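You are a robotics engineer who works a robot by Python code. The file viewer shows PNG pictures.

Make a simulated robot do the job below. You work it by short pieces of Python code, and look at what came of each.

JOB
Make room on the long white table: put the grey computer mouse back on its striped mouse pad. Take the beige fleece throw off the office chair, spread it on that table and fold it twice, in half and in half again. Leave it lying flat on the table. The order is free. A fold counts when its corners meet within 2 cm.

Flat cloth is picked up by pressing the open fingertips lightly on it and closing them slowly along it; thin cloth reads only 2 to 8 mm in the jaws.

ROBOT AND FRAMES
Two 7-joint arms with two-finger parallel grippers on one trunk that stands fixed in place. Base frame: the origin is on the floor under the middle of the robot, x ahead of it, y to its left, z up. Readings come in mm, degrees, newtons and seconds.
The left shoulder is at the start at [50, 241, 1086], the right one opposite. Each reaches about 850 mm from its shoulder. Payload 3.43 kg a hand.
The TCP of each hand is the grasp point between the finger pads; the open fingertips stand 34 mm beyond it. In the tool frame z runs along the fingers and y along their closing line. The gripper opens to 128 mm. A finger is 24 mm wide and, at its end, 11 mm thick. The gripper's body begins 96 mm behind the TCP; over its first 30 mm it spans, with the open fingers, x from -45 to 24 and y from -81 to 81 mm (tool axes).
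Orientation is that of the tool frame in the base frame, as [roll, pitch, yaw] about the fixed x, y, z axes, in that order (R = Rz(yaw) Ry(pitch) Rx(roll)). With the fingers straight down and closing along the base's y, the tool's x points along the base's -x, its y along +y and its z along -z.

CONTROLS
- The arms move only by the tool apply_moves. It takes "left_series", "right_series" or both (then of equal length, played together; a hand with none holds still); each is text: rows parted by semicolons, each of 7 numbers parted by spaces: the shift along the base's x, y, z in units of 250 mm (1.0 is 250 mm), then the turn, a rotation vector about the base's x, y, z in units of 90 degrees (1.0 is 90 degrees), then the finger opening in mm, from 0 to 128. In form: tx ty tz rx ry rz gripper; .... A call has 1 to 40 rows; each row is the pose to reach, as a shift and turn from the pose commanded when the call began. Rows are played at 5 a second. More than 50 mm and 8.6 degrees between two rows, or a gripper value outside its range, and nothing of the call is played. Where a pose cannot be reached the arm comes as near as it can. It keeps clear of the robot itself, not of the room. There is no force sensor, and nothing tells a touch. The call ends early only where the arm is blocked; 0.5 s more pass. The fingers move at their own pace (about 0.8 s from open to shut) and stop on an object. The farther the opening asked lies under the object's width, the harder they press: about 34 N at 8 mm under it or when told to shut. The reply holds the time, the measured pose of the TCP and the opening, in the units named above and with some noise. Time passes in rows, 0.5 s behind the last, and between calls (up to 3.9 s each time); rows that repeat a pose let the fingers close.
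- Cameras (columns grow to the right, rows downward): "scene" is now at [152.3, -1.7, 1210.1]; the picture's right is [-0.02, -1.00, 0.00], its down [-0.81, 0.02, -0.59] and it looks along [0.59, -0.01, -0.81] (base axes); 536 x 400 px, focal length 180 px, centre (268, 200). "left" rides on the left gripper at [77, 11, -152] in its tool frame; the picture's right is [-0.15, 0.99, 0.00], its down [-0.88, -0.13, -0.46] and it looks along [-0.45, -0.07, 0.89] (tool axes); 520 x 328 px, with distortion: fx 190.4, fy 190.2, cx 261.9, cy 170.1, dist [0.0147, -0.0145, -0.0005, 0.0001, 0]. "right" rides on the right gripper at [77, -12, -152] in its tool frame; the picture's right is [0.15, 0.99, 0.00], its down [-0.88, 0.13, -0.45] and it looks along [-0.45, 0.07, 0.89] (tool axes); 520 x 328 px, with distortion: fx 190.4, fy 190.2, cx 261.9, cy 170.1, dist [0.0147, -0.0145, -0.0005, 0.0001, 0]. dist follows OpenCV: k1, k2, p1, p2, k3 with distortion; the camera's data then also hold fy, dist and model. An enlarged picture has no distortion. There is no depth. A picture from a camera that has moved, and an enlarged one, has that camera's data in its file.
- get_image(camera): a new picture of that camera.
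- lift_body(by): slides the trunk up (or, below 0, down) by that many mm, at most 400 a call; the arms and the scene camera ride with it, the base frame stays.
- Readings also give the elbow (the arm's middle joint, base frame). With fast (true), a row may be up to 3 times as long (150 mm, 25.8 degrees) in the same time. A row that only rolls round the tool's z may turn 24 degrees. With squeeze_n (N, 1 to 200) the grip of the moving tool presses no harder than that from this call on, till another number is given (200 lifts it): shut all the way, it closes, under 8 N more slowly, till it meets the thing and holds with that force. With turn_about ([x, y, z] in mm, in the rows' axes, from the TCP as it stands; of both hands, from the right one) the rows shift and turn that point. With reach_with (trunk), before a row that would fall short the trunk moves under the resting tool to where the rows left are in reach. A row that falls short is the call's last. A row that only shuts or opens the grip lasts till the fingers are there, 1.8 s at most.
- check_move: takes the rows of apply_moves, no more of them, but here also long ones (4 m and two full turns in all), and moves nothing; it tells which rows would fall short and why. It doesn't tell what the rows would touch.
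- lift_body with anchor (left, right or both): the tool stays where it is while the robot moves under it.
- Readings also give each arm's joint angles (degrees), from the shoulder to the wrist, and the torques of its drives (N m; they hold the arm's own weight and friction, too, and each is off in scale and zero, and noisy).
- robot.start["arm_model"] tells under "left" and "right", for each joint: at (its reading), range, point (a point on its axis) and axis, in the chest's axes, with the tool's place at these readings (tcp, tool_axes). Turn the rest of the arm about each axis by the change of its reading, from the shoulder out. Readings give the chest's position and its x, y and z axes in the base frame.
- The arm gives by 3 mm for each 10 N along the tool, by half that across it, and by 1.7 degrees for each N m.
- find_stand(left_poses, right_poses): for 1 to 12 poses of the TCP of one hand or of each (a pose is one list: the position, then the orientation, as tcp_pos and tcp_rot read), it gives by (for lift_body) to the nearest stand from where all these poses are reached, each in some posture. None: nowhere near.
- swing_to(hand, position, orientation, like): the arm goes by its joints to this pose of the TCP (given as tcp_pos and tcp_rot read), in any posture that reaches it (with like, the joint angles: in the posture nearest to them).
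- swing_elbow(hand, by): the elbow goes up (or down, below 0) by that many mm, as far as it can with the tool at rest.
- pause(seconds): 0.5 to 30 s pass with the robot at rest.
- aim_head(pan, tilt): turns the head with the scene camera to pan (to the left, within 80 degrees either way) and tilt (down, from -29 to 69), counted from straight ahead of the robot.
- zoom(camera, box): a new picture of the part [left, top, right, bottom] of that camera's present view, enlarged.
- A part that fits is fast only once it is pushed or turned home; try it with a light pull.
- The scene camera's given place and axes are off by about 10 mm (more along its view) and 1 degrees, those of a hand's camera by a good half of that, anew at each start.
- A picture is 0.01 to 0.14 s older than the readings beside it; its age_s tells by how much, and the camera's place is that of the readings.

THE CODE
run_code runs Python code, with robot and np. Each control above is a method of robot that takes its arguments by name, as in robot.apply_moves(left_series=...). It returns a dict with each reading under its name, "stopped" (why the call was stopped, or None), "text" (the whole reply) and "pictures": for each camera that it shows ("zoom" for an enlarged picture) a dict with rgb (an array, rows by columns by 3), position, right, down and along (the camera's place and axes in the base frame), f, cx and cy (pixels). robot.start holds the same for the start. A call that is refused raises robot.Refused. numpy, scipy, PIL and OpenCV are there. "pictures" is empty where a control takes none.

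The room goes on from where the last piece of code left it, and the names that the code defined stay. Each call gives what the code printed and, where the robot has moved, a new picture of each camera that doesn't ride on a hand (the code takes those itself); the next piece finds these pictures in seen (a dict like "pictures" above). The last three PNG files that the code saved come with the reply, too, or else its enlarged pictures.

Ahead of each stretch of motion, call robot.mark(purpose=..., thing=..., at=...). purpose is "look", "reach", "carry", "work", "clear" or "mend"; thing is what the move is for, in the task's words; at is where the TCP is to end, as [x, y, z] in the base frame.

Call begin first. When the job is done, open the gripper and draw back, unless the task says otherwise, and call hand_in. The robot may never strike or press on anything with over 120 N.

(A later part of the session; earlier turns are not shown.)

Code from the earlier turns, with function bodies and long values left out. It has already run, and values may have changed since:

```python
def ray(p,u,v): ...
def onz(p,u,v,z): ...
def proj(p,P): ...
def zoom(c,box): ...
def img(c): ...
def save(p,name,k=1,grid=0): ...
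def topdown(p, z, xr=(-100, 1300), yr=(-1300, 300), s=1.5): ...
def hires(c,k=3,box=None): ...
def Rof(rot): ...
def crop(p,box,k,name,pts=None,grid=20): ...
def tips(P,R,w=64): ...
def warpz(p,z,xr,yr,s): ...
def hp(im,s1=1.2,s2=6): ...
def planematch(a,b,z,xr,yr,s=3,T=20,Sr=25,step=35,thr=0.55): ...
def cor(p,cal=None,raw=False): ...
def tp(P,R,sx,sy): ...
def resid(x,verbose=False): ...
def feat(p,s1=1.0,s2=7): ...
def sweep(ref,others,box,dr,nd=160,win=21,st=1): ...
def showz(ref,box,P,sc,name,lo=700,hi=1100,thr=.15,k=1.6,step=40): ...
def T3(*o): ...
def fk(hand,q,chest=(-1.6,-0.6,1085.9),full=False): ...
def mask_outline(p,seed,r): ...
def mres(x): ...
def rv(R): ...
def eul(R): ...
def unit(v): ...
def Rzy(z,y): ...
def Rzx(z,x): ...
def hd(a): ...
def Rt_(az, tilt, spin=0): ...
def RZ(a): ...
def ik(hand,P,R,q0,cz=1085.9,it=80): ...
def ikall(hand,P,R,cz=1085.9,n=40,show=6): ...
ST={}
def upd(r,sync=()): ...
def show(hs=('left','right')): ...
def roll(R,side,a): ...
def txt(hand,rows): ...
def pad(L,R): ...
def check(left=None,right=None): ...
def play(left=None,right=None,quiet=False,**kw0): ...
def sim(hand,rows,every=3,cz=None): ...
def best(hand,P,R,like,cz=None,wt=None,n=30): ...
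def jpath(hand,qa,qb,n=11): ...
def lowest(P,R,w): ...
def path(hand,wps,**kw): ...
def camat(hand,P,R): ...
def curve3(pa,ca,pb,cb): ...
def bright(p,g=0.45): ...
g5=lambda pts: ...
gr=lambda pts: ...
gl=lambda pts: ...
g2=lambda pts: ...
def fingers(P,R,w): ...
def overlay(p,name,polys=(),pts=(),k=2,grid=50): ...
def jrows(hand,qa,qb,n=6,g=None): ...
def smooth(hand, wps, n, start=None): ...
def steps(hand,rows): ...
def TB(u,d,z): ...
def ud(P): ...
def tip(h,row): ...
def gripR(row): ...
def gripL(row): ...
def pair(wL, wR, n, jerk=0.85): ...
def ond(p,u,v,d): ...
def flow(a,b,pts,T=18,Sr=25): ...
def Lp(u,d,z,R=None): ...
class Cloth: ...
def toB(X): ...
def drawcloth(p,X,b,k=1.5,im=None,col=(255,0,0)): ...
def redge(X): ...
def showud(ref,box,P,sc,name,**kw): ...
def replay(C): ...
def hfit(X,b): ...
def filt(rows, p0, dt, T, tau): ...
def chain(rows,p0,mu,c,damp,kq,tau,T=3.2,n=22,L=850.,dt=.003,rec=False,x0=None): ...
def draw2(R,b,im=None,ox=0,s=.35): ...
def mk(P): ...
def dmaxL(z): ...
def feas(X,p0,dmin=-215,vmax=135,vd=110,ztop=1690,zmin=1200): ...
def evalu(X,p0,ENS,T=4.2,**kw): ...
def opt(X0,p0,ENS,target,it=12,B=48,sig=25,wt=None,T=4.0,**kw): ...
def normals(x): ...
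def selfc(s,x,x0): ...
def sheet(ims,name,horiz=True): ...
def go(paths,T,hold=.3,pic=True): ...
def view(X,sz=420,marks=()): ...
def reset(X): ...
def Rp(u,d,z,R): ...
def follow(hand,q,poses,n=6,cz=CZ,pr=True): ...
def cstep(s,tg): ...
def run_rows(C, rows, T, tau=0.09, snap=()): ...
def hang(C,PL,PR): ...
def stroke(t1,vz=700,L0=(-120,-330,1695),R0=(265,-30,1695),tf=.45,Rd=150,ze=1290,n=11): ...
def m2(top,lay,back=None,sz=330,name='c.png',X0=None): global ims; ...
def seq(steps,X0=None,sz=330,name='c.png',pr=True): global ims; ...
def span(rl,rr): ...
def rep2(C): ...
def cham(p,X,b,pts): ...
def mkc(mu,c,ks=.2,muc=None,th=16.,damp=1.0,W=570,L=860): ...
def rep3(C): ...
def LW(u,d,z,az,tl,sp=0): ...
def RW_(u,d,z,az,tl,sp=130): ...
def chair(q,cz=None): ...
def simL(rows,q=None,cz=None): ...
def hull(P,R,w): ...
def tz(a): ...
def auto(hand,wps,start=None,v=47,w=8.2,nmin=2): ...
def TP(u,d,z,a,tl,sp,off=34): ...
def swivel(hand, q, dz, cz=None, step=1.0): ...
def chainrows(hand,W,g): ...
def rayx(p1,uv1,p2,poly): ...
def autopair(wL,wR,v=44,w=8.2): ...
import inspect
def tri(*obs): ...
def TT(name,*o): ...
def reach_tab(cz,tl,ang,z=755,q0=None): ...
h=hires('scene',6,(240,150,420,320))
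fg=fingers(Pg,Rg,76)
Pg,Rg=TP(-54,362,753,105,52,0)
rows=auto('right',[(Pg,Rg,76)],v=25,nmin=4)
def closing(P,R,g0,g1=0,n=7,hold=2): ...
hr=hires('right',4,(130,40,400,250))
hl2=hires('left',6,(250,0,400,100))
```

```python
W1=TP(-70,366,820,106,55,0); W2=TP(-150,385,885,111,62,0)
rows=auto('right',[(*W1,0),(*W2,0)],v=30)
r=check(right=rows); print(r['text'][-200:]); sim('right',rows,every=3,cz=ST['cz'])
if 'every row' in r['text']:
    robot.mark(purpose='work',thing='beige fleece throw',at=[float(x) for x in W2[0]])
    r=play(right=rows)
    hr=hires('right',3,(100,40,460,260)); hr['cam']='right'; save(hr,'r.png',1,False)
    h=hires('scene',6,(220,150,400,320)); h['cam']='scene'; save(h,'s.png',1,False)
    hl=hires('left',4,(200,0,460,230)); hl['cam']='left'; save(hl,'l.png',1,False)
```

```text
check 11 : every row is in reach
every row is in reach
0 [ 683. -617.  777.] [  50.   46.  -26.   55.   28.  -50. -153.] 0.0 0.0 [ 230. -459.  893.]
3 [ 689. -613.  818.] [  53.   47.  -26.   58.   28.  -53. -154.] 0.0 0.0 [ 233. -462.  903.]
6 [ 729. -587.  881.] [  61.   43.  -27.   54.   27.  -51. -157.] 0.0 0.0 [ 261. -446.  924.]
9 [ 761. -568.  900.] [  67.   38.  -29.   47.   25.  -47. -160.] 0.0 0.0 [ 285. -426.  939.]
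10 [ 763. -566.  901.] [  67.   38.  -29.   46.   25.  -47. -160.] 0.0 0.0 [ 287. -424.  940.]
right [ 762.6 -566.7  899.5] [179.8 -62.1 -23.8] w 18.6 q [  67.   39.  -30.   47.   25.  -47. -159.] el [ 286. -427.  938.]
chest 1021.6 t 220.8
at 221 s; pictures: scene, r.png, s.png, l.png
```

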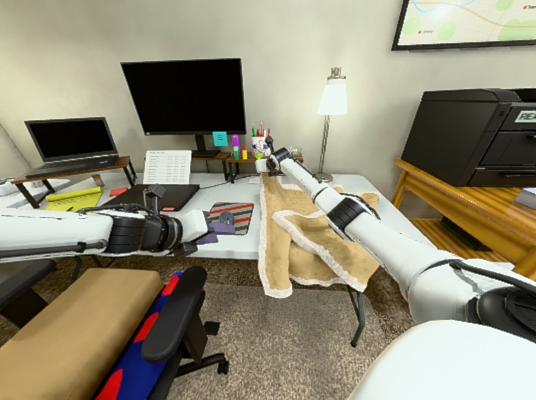

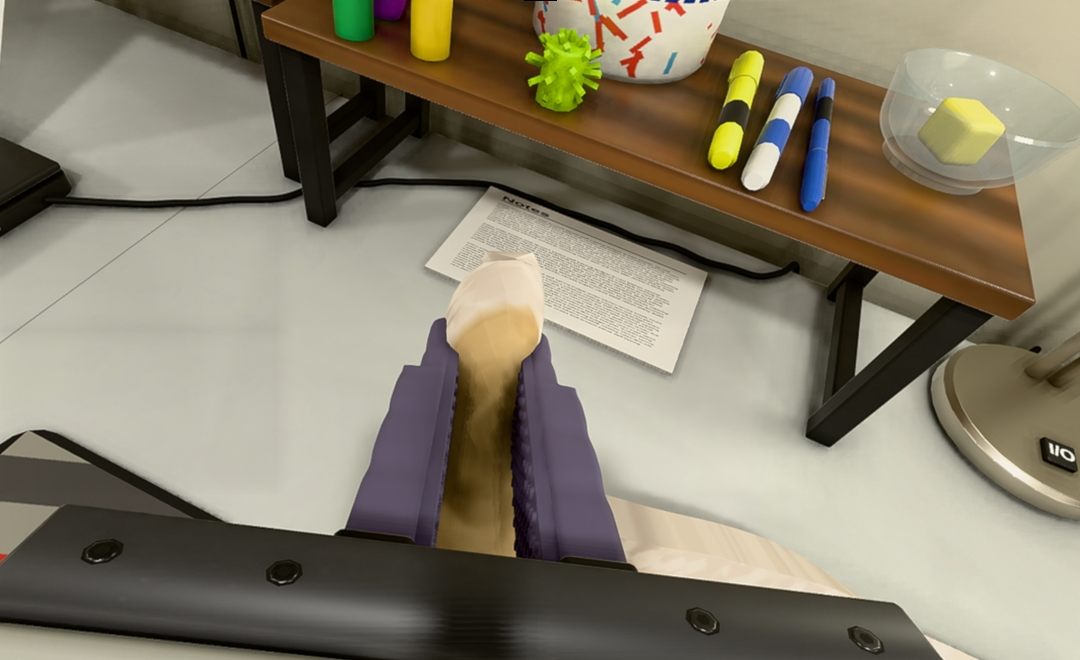

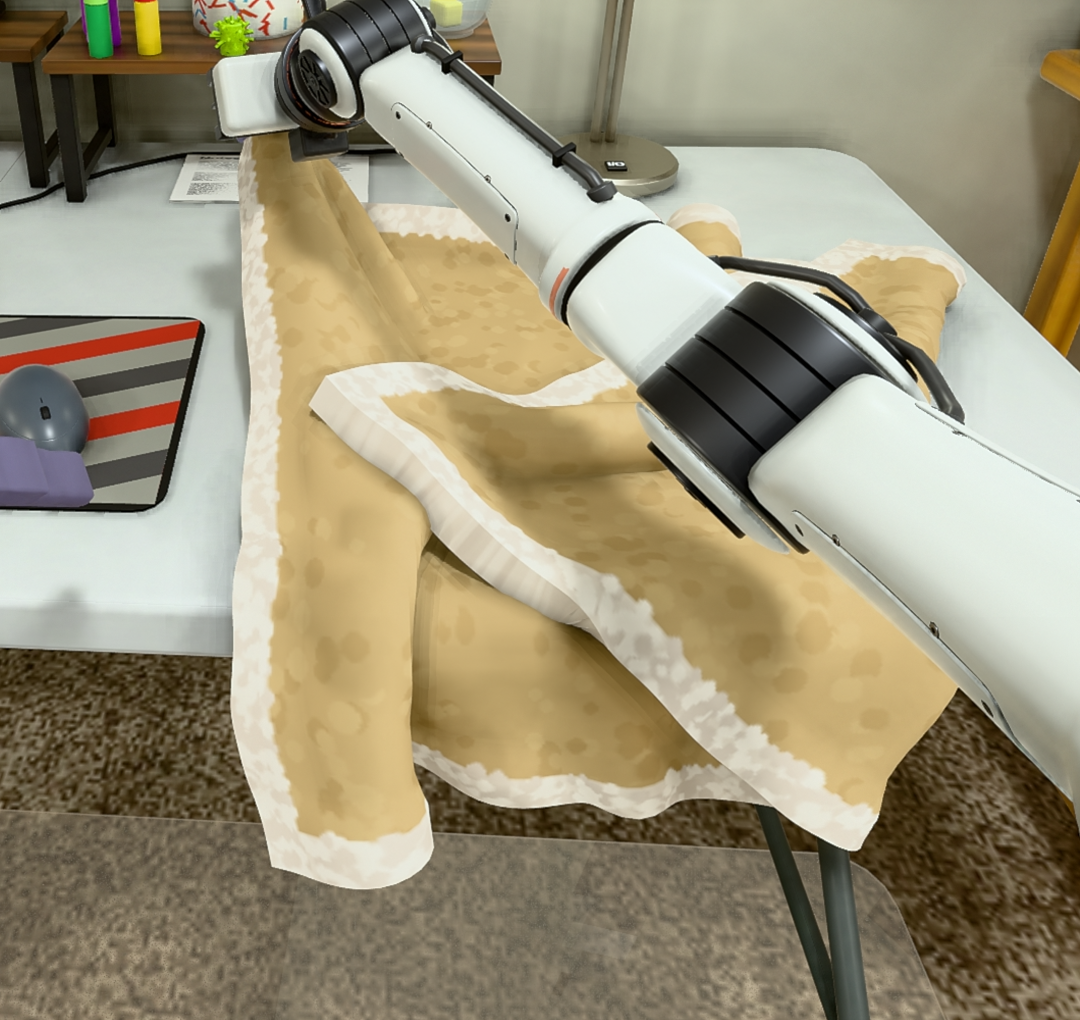

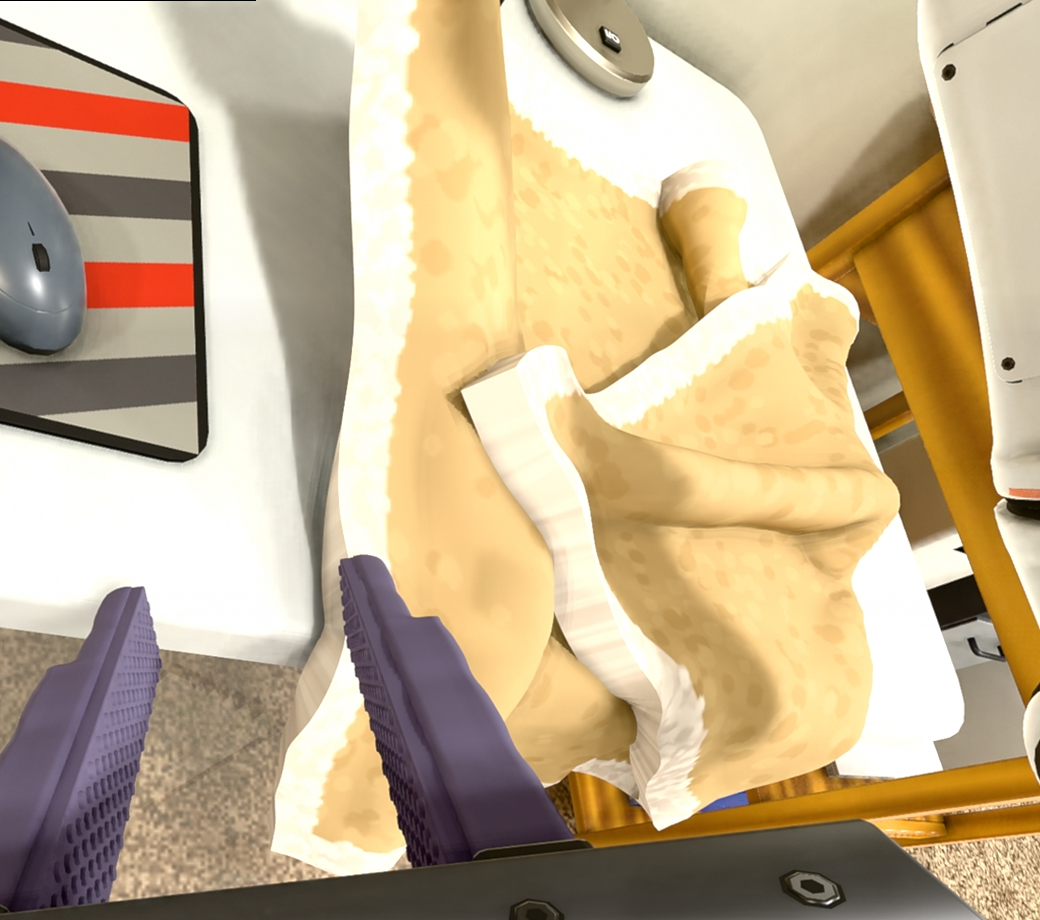

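```python
hl3=hires('left',6,(240,110,400,250)); hl3['cam']='left'; save(hl3,'l.png',1,50)
TT('C',(h,273,867),(hl,274,849))
TT('C inner',(h,298,832),(hl,314,833))
TT('D',(h,310,405),(hl,462,391))
TT('Fnear',(h,862,851),(hl,661,829))
# left edge via curve matching
le_s=[(243,200),(243,300),(250,400),(245,480),(238,560),(232,640),(232,720),(247,790),(273,867)]
for z in (760,):
    print([np.round(ud(onz(cor(h),u,v,z))) for u,v in le_s])
print('far edge',[np.round(ud(onz(cor(h),u,v,761))) for u,v in [(372,205),(460,208)]], [np.round(ud(onz(cor(hl),u,v,761))) for u,v in [(560,110),(655,175)]])
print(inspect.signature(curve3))
```

```text
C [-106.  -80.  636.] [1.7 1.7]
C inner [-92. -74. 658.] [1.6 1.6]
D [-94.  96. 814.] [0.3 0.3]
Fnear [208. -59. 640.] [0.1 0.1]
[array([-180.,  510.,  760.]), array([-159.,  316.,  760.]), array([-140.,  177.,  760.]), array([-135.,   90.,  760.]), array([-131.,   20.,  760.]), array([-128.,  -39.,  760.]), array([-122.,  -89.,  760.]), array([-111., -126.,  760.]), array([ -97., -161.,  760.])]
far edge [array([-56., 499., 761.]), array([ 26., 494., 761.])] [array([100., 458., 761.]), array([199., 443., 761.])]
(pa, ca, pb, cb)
at 221 s; pictures: l.png
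```

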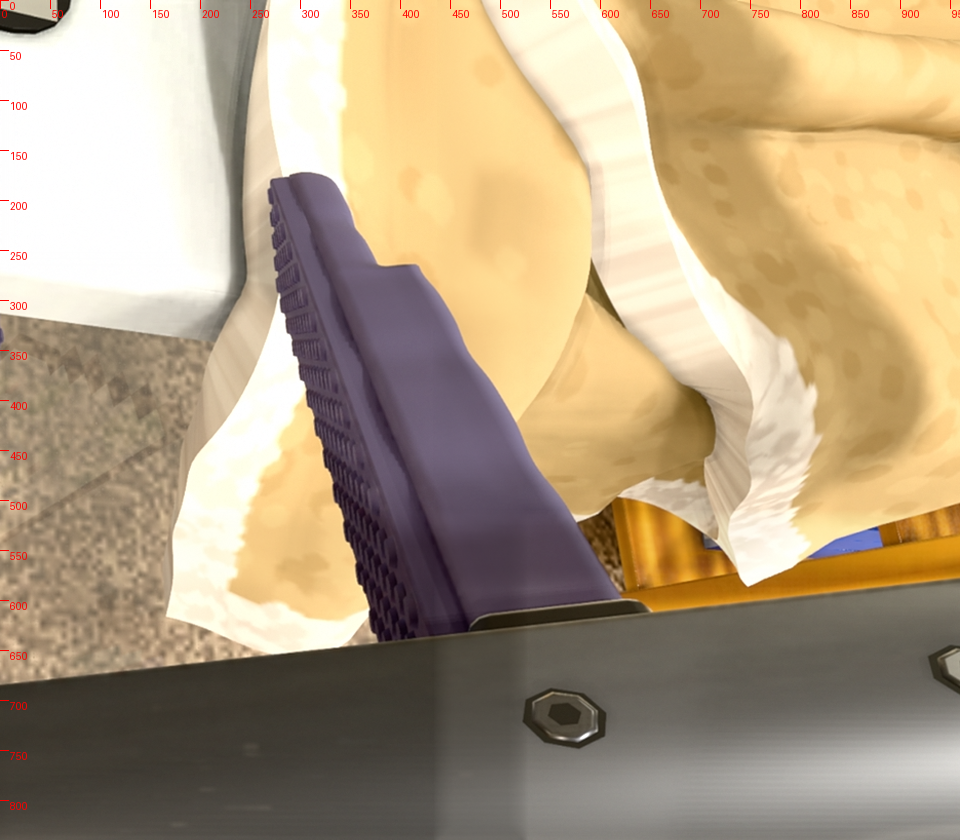

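```python
hr2=hires('right',5,(280,150,480,300)); hr2['cam']='right'; save(hr2,'r.png',1,50)
hl4=hires('left',6,(280,0,420,100)); hl4['cam']='left'; save(hl4,'l.png',1,50)
for z in (760,780,800,820):
    print(z,'scene',[np.round(ud(onz(cor(h),u,v,z)))[:2] for u,v in [(372,205),(460,208)]],'R',[np.round(ud(onz(cor(hr),u,v,z)))[:2] for u,v in [(610,497),(740,525),(850,595),(930,640)]])
```

```text
760 scene [array([-56., 501.]), array([ 27., 496.])] R [array([-72., 423.]), array([  0., 442.]), array([ 63., 431.]), array([105., 427.])]
780 scene [array([-56., 457.]), array([ 22., 453.])] R [array([-74., 411.]), array([ -7., 429.]), array([ 51., 419.]), array([ 90., 415.])]
800 scene [array([-57., 414.]), array([ 18., 409.])] R [array([-77., 399.]), array([-15., 416.]), array([ 39., 407.]), array([ 75., 403.])]
820 scene [array([-57., 370.]), array([ 14., 366.])] R [array([-79., 388.]), array([-22., 403.]), array([ 27., 395.]), array([ 60., 391.])]
at 221 s; pictures: r.png, l.png
```

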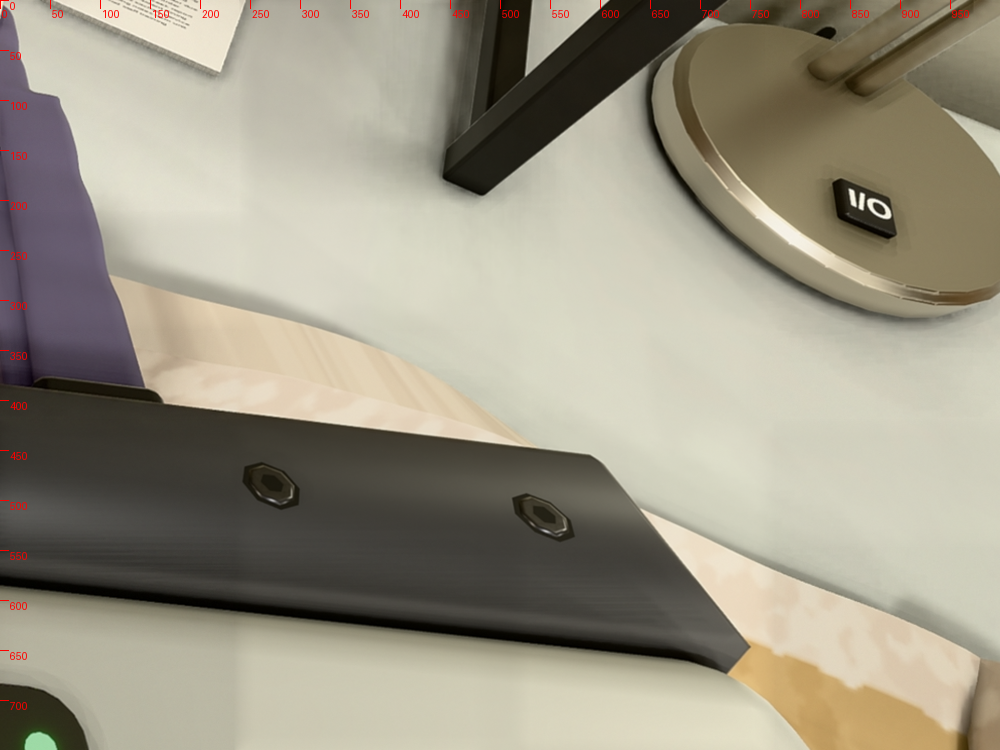

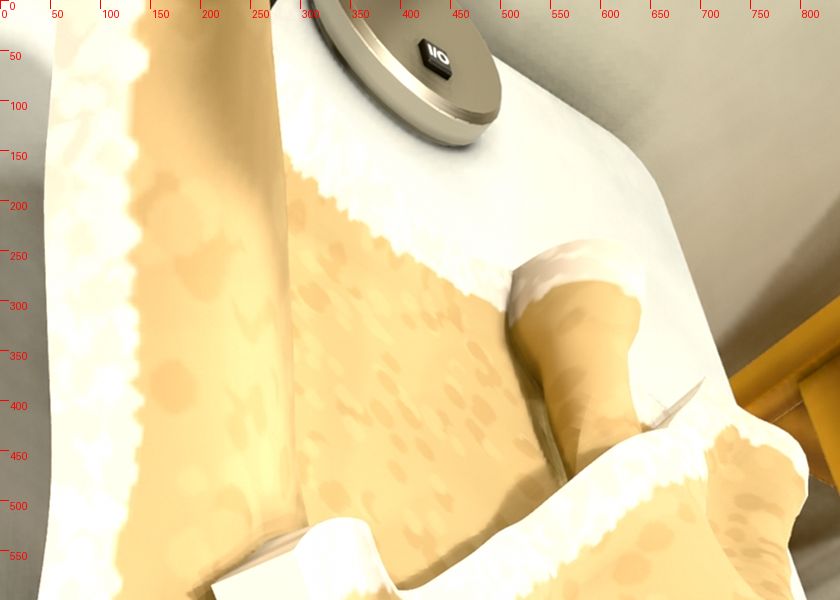

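```python
W1=TP(-200,380,850,113,63,0); W2=TP(-205,376,768,114,62,0)
print(np.round(hull(*W2,60)[:12]))
rows=auto('right',[(*W1,0),(*W2,0)],v=28)
r=check(right=rows); print(r['text'][-300:]); sim('right',rows,every=2,cz=ST['cz'])
```

```text
[[-240.  354.  757.]
 [-165.  388.  757.]
 [-245.  364.  779.]
 [-170.  398.  779.]
 [-224.  219.  789.]
 [-201.  167.  819.]
 [ -76.  285.  789.]
 [ -53.  233.  819.]
 [-237.  248.  850.]
 [-214.  197.  880.]
 [ -89.  314.  850.]
 [ -66.  263.  880.]]
check 10 : every row is in reach
every row is in reach
0 [ 765. -564.  900.] [  67.   38.  -30.   46.   25.  -47. -159.] 0.1 0.0 [ 287. -423.  941.]
2 [ 778. -549.  891.] [  68.   35.  -31.   43.   23.  -44. -159.] 0.0 0.0 [ 296. -411.  942.]
4 [ 794. -527.  856.] [  68.   31.  -32.   37.   22.  -38. -158.] 0.0 0.0 [ 306. -393.  934.]
6 [ 795. -523.  809.] [  65.   29.  -32.   32.   22.  -32. -158.] 0.0 0.0 [ 307. -383.  922.]
8 [ 795. -522.  787.] [  65.   28.  -32.   27.   22.  -28. -159.] 0.0 0.0 [ 309. -376.  920.]
9 [ 795. -522.  784.] [  65.   28.  -32.   27.   22.  -28. -159.] 0.0 0.0 [ 310. -375.  920.]
at 221 s; pictures: scene
```

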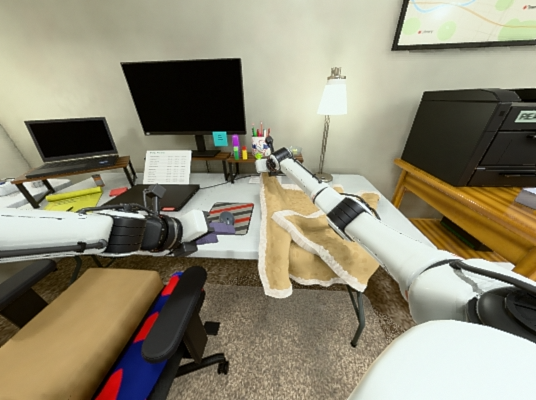

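```python
W1=TP(-205,380,850,116,63,0); W2=TP(-212,372,770,119,62,0)
print(np.round(hull(*W2,60)[4:8]))
rows=auto('right',[(*W1,0),(*W2,0)],v=28)
r=check(right=rows); print(r['text'][-300:]); sim('right',rows,every=9,cz=ST['cz'])
def look3(sb=(200,150,400,320),rb=(100,40,460,260),lb=(160,0,460,230)):
    global h,hr,hl
    hr=hires('right',3,rb); hr['cam']='right'; save(hr,'r.png',1,False)
    h=hires('scene',6,sb); h['cam']='scene'; save(h,'s.png',1,False)
    hl=hires('left',4,lb); hl['cam']='left'; save(hl,'l.png',1,False)
if 'every row' in r['text']:
    robot.mark(purpose='work',thing='beige fleece throw',at=[float(x) for x in W2[0]])
    r=play(right=rows); look3()
```

```text
[[-217.  214.  791.]
 [-190.  164.  821.]
 [ -75.  292.  791.]
 [ -48.  243.  821.]]
check 10 : every row is in reach
every row is in reach
0 [ 765. -564.  900.] [  67.   38.  -30.   46.   25.  -47. -159.] 0.1 0.0 [ 287. -423.  941.]
9 [ 796. -517.  786.] [  65.   29.  -33.   27.   35.  -26. -172.] 0.0 0.0 [ 307. -382.  921.]
!! right off by [ 0.1 -0.3  3.3] 0.3
right [ 796.4 -517.4  789.3] [179.9 -62.3 -15.8] w 18.7 q [  66.   31.  -39.   29.   38.  -26. -169.] el [ 306. -389.  924.]
chest 1020.9 t 223.8
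at 224 s; pictures: scene, r.png, s.png, l.png
```

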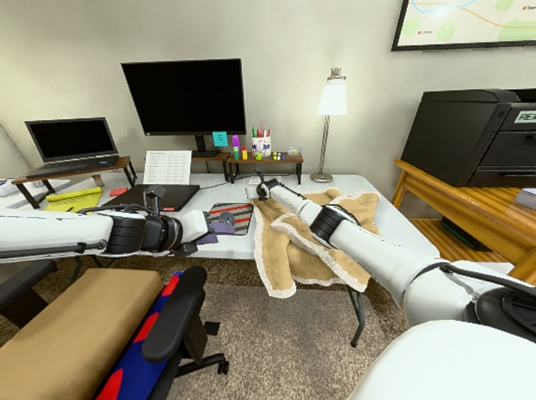

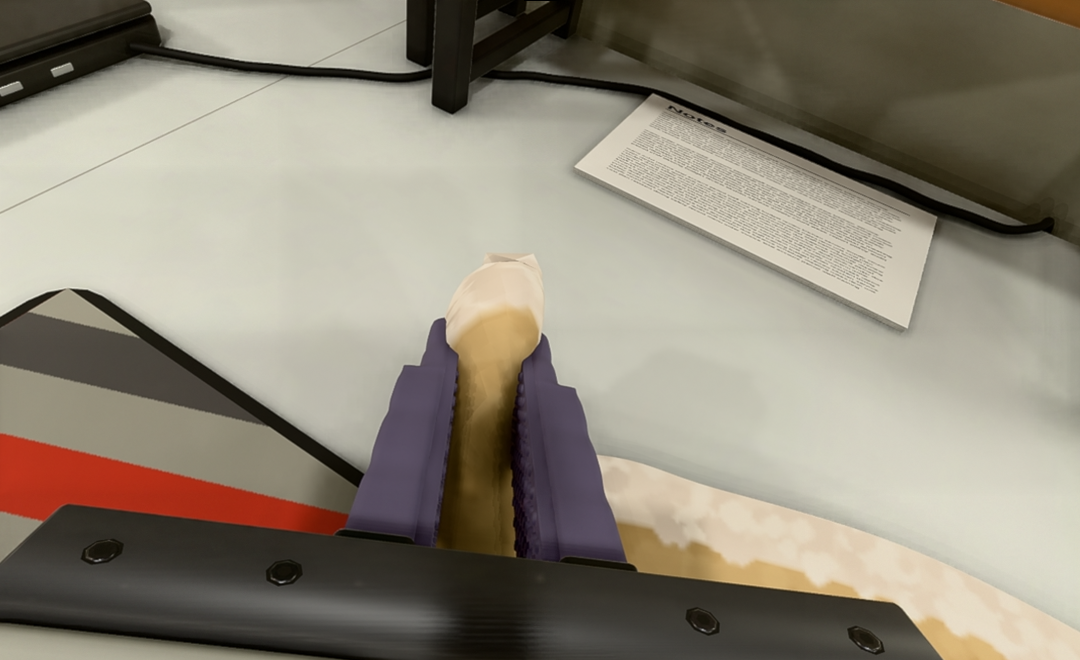

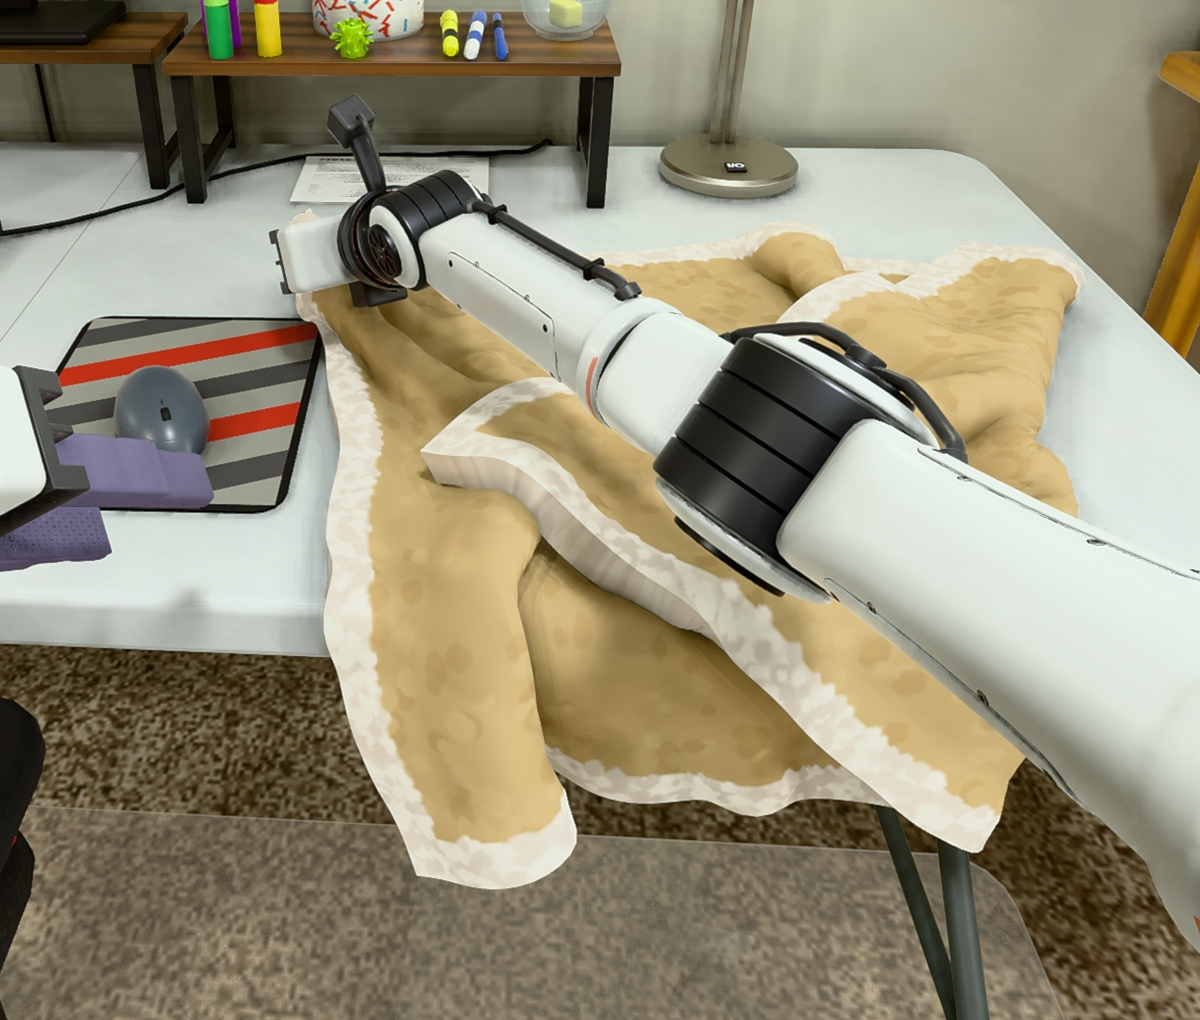

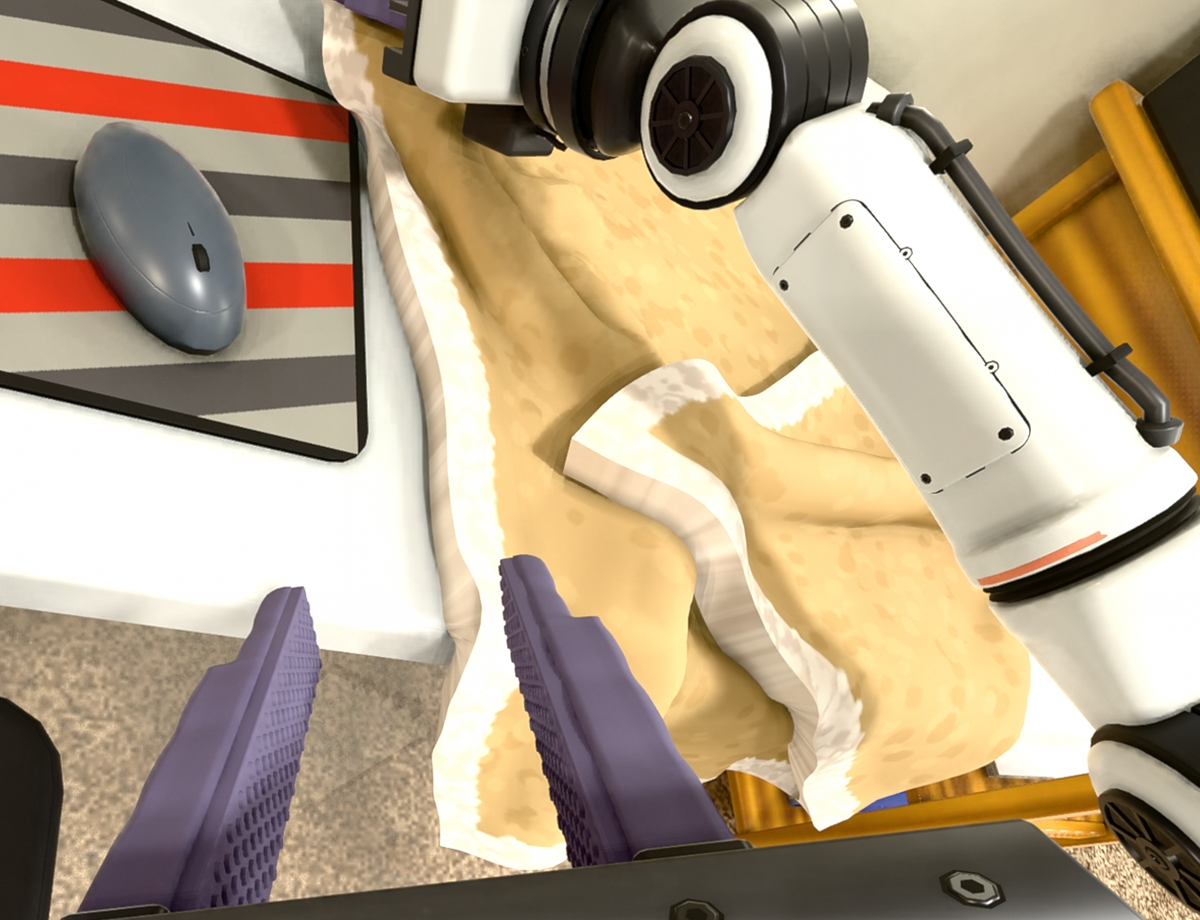

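```python
import itertools
def tryL(wps,cz=None,v=45):
    rows=auto('left',wps,v=v)
    q=ST['left']['q'].copy(); cz=cz or ST['cz']; worst=0; cl=1e9
    for P,R,g in rows:
        q,e1,e2=ik('left',P,R,q,cz); worst=max(worst,e1+e2*3); cl=min(cl,chair(q,cz))
    return rows,q,worst,cl
for az,tl,sp in itertools.product((-50,-65,-80),(35,45,55),(0,)):
    Wg=LW(-125,30,752,az,tl,sp); Wh=LW(-128,20,810,az,tl,sp); We=LW(-215,30,755,az,tl,sp)
    rows,q,wo,cl=tryL([(*Wh,70),(*Wg,70)])
    print(az,tl,sp,np.round(q),round(wo,1),cl)
for az,tl,sp in itertools.product((-100,-120,-135),(50,65),(-60,-40,40,60)):
    Wg=LW(-105,-45,725,az,tl,sp); Wh=LW(-180,-60,770,az,tl,sp)
    rows,q,wo,cl=tryL([(*Wh,70),(*Wg,70)])
    print(az,tl,sp,np.round(q),round(wo,1),cl,'y',np.round(ud(Wg[0]+100*Wg[1][:,1])-ud(Wg[0])))
```

```text
-50 35 0 [ 115.  -23. -147.   67.   23.   12.  -47.] 145.7 188
-50 45 0 [  73.  -23.  -83.   53. -135.   53.   36.] 29.9 106
-50 55 0 [  89.  -23. -113.   62.   44.  -33. -108.] 1.3 124
-65 35 0 [ 112.  -23. -147.   62.   25.   20.  -62.] 122.0 182
-65 45 0 [ 84. -23. -99.  47. -96.  37.   9.] 0.1 115
-65 55 0 [  97.  -23. -126.   58. -100.    9.   42.] 0.1 138
-80 35 0 [ 82. -23. -88.  39. -89.  52. -19.] 45.2 113
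-80 45 0 [ 106.  -23. -147.   56.   39.   25.  -89.] 76.5 162
-80 55 0 [  92.  -23. -127.   44.   -7.   21.  -63.] 0.2 126
-100 50 -60 [  97.  -23. -139.   48.   18.   37.  -30.] 0.1 135 y [74. -9. 66.]
-100 50 -40 [  97.  -23. -139.   48.   18.   37.  -50.] 0.1 135 y [ 78. -39.  49.]
-100 50 40 [  96.  -22. -137.   48.   14.   37. -128.] 0.1 116 y [ 10. -86. -49.]
-100 50 60 [  94.  -21. -133.   48.    5.   36. -144.] 0.2 105 y [-17. -73. -66.]
-100 65 -60 [  91.  -21. -146.   48.   49.   42.  -59.] 0.1 93 y [ 59. -20.  78.]
-100 65 -40 [  90.  -19. -142.   48.   43.   41.  -77.] 0.2 85 y [ 66. -47.  58.]
-100 65 40 [  83.  -13. -122.   48.    9.   36. -143.] 0.1 40 y [ 22. -78. -58.]
-100 65 60 [  80.  -11. -116.   49.   -1.   36. -157.] 0.1 26 y [ -1. -62. -78.]
-120 50 -60 [  95.  -23. -147.   40.   25.   57.  -47.] 57.8 119 y [ 67. -34.  66.]
-120 50 -40 [  95.  -23. -147.   40.   25.   57.  -67.] 57.8 119 y [ 60. -63.  49.]
-120 50 40 [  75.  -23.  -84.   24.  -57.   68. -125.] 32.6 106 y [-20. -85. -49.]
-120 50 60 [  82.  -22. -129.   17.   -5.   69. -154.] 168.1 95 y [-41. -63. -66.]
-120 65 -60 [  79.  -21. -145.   17.   26.   71.  -47.] 116.3 84 y [ 48. -39.  78.]
-120 65 -40 [  79.  -21. -145.   17.   26.   71.  -67.] 116.3 84 y [ 46. -67.  58.]
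-120 65 40 [  73.  -23. -147.    2.   24.   78. -143.] 92.7 63 y [ -6. -81. -58.]
-120 65 60 [  73.  -23. -143.    2.   20.   78. -163.] 91.5 46 y [-22. -58. -78.]
-135 50 -60 [  80.  -23. -142.    4.    6.   85.  -42.] 155.8 99 y [ 56. -50.  66.]
-135 50 -40 [  93.  -23. -147.   34.   21.   67.  -74.] 100.3 119 y [ 41. -77.  49.]
-135 50 40 [  86.  -20. -143.   17.    9.   78. -143.] 182.4 93 y [-41. -77. -49.]
-135 50 60 [  86.  -20. -143.   17.    9.   78. -163.] 182.2 88 y [-56. -50. -66.]
-135 65 -60 [  75.  -23. -147.    2.   22.   89.  -47.] 138.6 97 y [ 37. -50.  78.]
-135 65 -40 [  76.  -23. -147.    4.   22.   87.  -68.] 132.7 97 y [ 27. -77.  58.]
-135 65 40 [  81.  -20. -146.   17.   23.   82. -150.] 145.5 69 y [-27. -77. -58.]
-135 65 60 [  81.  -20. -146.   17.   23.   82. -170.] 145.5 50 y [-37. -50. -78.]
at 224 s; pictures: none, as the robot has not moved
```

```python
ZT=739.6
def tipcorners(P,R,w):
    return np.array([P+R@np.array([sx*12,sy*(w/2+t),34]) for sx in(-1,1) for sy in(-1,1) for t in (0,11)])
def setlow(P,R,w,zl):
    P=np.array(P,float); P[2]+=zl-tipcorners(P,R,w)[:,2].min(); return P
print('edge bottom L',[np.round(ud(onz(cor(hl),u,v,741))) for u,v in [(428,450),(431,520),(440,580),(446,630)]])
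print('edge top S',[np.round(ud(onz(cor(h),u,v,763))) for u,v in [(338,470),(328,520),(330,570),(324,620)]])
for az,tl,sp in [(-66,48,-25),(-62,52,-25),(-70,48,-25)]:
    Pg,Rg=LW(-122,32,752,az,tl,sp); Pg=setlow(Pg,Rg,70,ZT+3)
    Ph=Pg+[0,0,55]-25*Rg[:,2]
    rows,q,wo,cl=tryL([(Ph,Rg,70),(Pg,Rg,70)])
    print(az,tl,sp,np.round(q),round(wo,1),cl,len(rows)); print(np.round([ud(x) for x in tipcorners(Pg,Rg,70)]).tolist())
    print(check(left=rows)['text'][-300:])
```

```text
edge bottom L [array([-152.,   98.,  741.]), array([-152.,   59.,  741.]), array([-149.,   28.,  741.]), array([-147.,    4.,  741.])]
edge top S [array([-152.,   97.,  763.]), array([-152.,   50.,  763.]), array([-146.,    9.,  763.]), array([-144.,  -28.,  763.])]
-66 48 -25 [  92.  -23. -112.   51.  -82.   26.   36.] 0.1 131 8
[[-153.0, 26.0, 746.0], [-163.0, 26.0, 743.0], [-87.0, 21.0, 768.0], [-76.0, 21.0, 771.0], [-157.0, 43.0, 762.0], [-168.0, 43.0, 759.0], [-91.0, 38.0, 784.0], [-81.0, 38.0, 788.0]]
check 8 : left hand would fall short: row 6, 7, 8 (row 6: the arm would meet the robot's body; short by 32.0 mm and 0.0 degrees; no clear posture reaches the last pose from here; it does with the tool turned by [-14.0, -3.0, -4.0] degrees about the base axes; with reach_with the robot looks for a place from which the rows are in reach)
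 row 6, 7, 8 (row 6: the arm would meet the robot's body; short by 32.0 mm and 0.0 degrees; no clear posture reaches the last pose from here; it does with the tool turned by [-14.0, -3.0, -4.0] degrees about the base axes; with reach_with the robot looks for a place from which the rows are in reach)
-62 52 -25 [  96.  -23. -119.   57.  -98.   19.   62.] 0.2 139 8
[[-152.0, 25.0, 746.0], [-162.0, 25.0, 743.0], [-86.0, 24.0, 770.0], [-76.0, 23.0, 773.0], [-158.0, 40.0, 763.0], [-168.0, 41.0, 760.0], [-92.0, 39.0, 787.0], [-82.0, 39.0, 790.0]]
check 8 : left hand would fall short: row 7, 8 (row 7: the arm would meet the robot's body; short by 8.0 mm and 0.0 degrees; the last pose is in reach with the trunk moved by -100.0 mm; with reach_with the robot looks for a place from which the rows are in reach)
left hand would fall short: row 7, 8 (row 7: the arm would meet the robot's body; short by 8.0 mm and 0.0 degrees; the last pose is in reach with the trunk moved by -100.0 mm; with reach_with the robot looks for a place from which the rows are in reach)
-70 48 -25 [  92.  -23. -112.   48.  -70.   26.   21.] 0.2 130 8
[[-153.0, 28.0, 746.0], [-164.0, 29.0, 743.0], [-88.0, 19.0, 768.0], [-77.0, 17.0, 771.0], [-156.0, 45.0, 762.0], [-167.0, 47.0, 759.0], [-91.0, 36.0, 784.0], [-80.0, 35.0, 788.0]]
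check 8 : left hand would fall short: row 6, 7, 8 (row 6: the arm would meet the robot's body; short by 30.0 mm and 0.0 degrees; no clear posture reaches the last pose from here; it does with the tool turned by [-11.0, -9.0, 5.0] degrees about the base axes; with reach_with the robot looks for a place from which the rows are in reach)
: row 6, 7, 8 (row 6: the arm would meet the robot's body; short by 30.0 mm and 0.0 degrees; no clear posture reaches the last pose from here; it does with the tool turned by [-11.0, -9.0, 5.0] degrees about the base axes; with reach_with the robot looks for a place from which the rows are in reach)
at 224 s; pictures: scene
```

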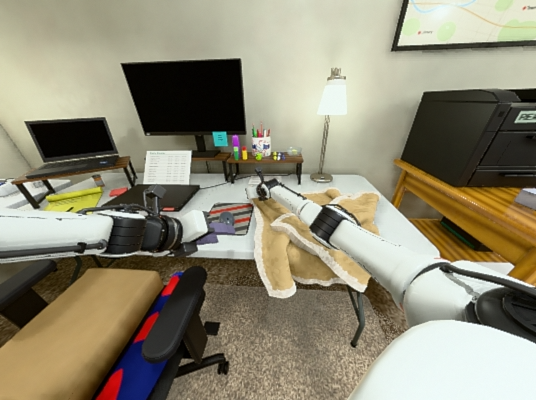

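```python
for az,tl,sp in [(-62,56,-20),(-68,56,-20),(-62,60,-20),(-70,60,-20)]:
    Pg,Rg=LW(-134,30,752,az,tl,sp); Pg=setlow(Pg,Rg,70,ZT+3)
    Ph=Pg+[0,0,50]-25*Rg[:,2]
    Pc=setlow(Pg,Rg,10,ZT+3)
    rows,q,wo,cl=tryL([(Ph,Rg,70),(Pg,Rg,70)])
    rows=rows+[(Pc,Rg,10)]
    print(az,tl,sp,np.round(q),round(wo,1),cl,len(rows)); 
    print(check(left=rows)['text'][:200])
    print(np.round(hull(Pc,Rg,10)[4:12]).tolist())
```

```text
-62 56 -20 [ 100.  -23. -128.   61.   58.   -9.  -90.] 0.1 149 8
check 8 : every row is in reach
every row is in reach
[[-235.0, -93.0, 771.0], [-251.0, -143.0, 807.0], [-80.0, -108.0, 817.0], [-96.0, -158.0, 853.0], [-247.0, -51.0, 825.0], [-263.0, -102.0, 861.0], [-92.0, -66.0, 871.0], [-108.0, -117.0, 907.0]]
-68 56 -20 [ 100.  -23. -132.   58.  -37.    4.    3.] 0.2 148 9
check 9 : every row is in reach
every row is in reach
[[-247.0, -82.0, 771.0], [-268.0, -130.0, 807.0], [-95.0, -112.0, 817.0], [-116.0, -161.0, 853.0], [-255.0, -39.0, 825.0], [-276.0, -88.0, 861.0], [-103.0, -70.0, 871.0], [-123.0, -119.0, 907.0]]
-62 60 -20 [  95.  -19. -122.   64.   35.  -13.  -77.] 0.1 116 9
check 9 : every row is in reach
every row is in reach
[[-235.0, -93.0, 761.0], [-251.0, -146.0, 793.0], [-82.0, -111.0, 809.0], [-98.0, -164.0, 841.0], [-248.0, -55.0, 818.0], [-265.0, -108.0, 850.0], [-95.0, -73.0, 866.0], [-111.0, -126.0, 898.0]]
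-70 60 -20 [  97.  -20. -129.   59.   42.    2.  -82.] 0.1 127 9
check 9 : every row is in reach
every row is in reach
[[-251.0, -78.0, 761.0], [-275.0, -128.0, 793.0], [-102.0, -117.0, 809.0], [-125.0, -168.0, 841.0], [-259.0, -39.0, 818.0], [-283.0, -89.0, 850.0], [-109.0, -78.0, 866.0], [-133.0, -128.0, 898.0]]
at 224 s; pictures: scene
```

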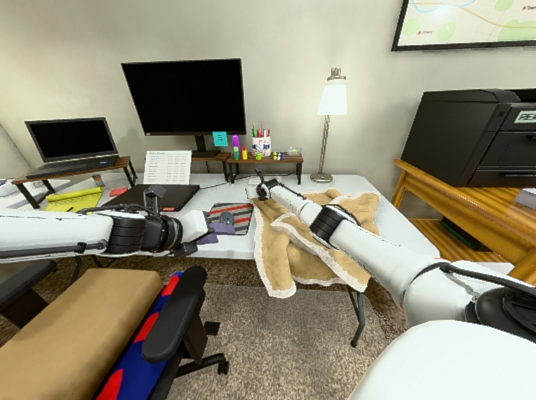

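```python
PgL,RgL=LW(-134,30,752,-62,56,-20); PgL=setlow(PgL,RgL,70,ZT+3)
PhL=PgL+[0,0,45]-15*RgL[:,2]
rows,q,wo,cl=tryL([(PhL,RgL,70)])
print(cl,len(rows))
robot.mark(purpose='reach',thing='beige fleece throw',at=[float(x) for x in PgL])
r=play(left=rows)
hl=hires('left',4,(130,40,430,260)); hl['cam']='left'
overlay(hl,'l.png',fingers(PgL,RgL,70),(),1,0)
h=hires('scene',6,(200,170,340,310)); h['cam']='scene'
overlay(h,'s.png',fingers(PgL,RgL,70),(),1,0)
```

```text
193 4
left [ 508.1 -303.7  836.5] [153.1 -51.5 -29.2] w 70.3 q [ 102.  -16. -116.   69. -114.   18.   74.] el [ 341.  140. 1075.]
chest 1020.6 t 227.7
at 228 s; pictures: scene, l.png, s.png
```

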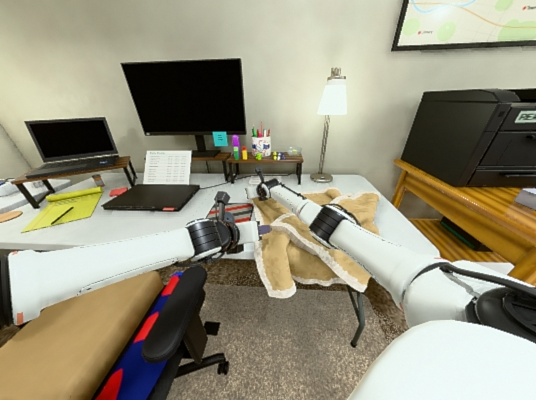

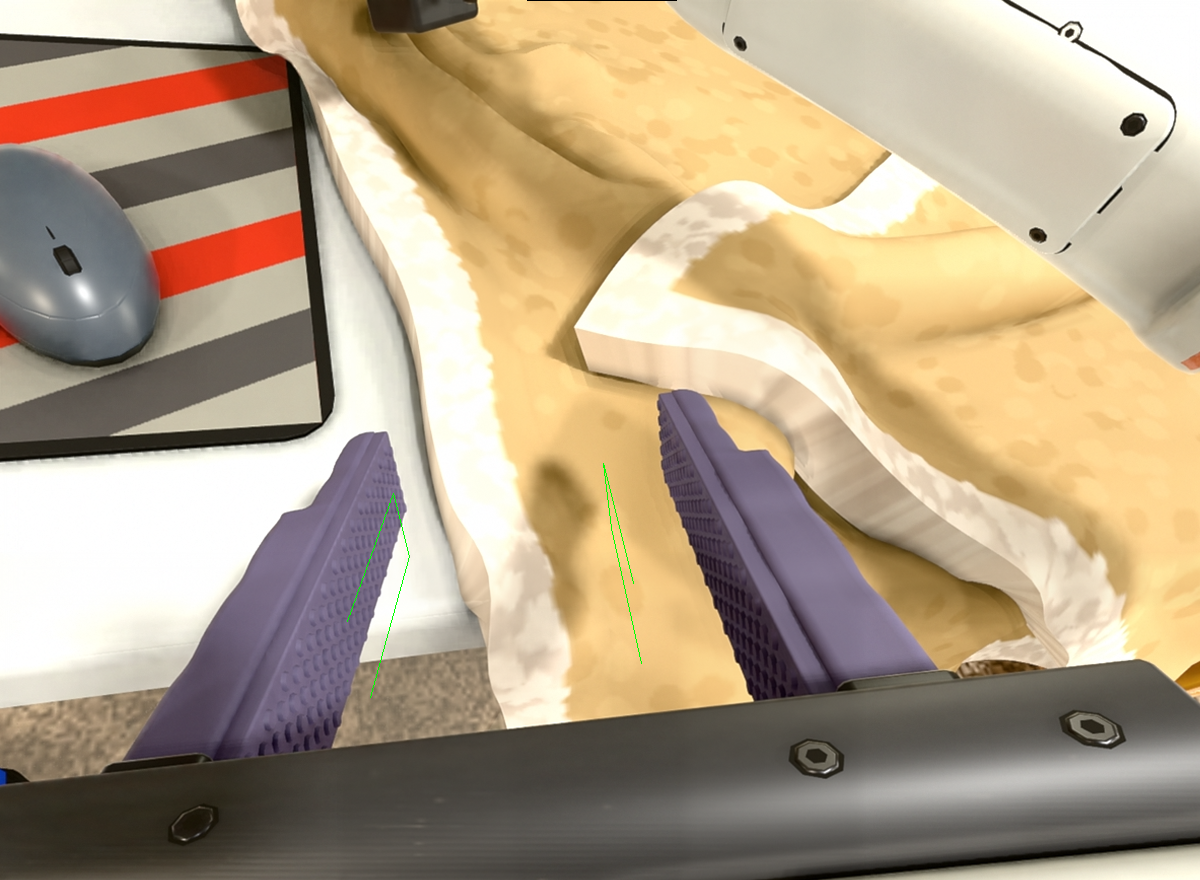

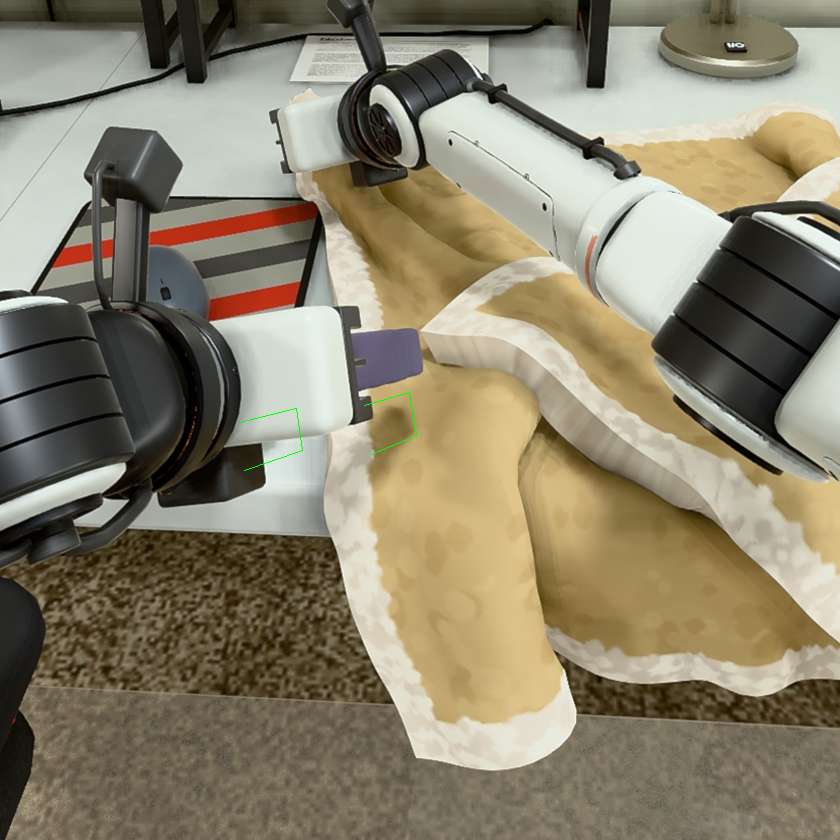

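```python
PgL,RgL=LW(-131,31,752,-62,56,-20); PgL=setlow(PgL,RgL,70,ZT+3)
rows,q,wo,cl=tryL([(PgL,RgL,70)],v=20)
rows+=[(setlow(PgL,RgL,max(g,14),ZT+3),RgL,g) for g in (58,46,34,22,10,0)]
rows+=[rows[-1]]*1
print(cl,chair(ST['left']['q'],ST['cz']),len(rows),np.round(q))
r=check(left=rows); print(r['text'][:200])
if 'every row' in r['text'] and cl>70:
    r=play(left=rows)
    hl=hires('left',4,(130,40,430,260)); hl['cam']='left'; save(hl,'l.png',1,False)
    h=hires('scene',6,(200,170,340,310)); h['cam']='scene'; save(h,'s.png',1,False)
```

```text
121 136 12 [  95.  -20. -119.   61. -117.   15.   74.]
check 12 : every row is in reach
every row is in reach
left [ 512.8 -316.5  777. ] [152.7 -51.6 -29. ] w 7.9 q [  88.  -17. -112.   61. -122.   19.   67.] el [ 340.  132. 1004.]
chest 1020.7 t 230.4
at 231 s; pictures: scene, l.png, s.png
```

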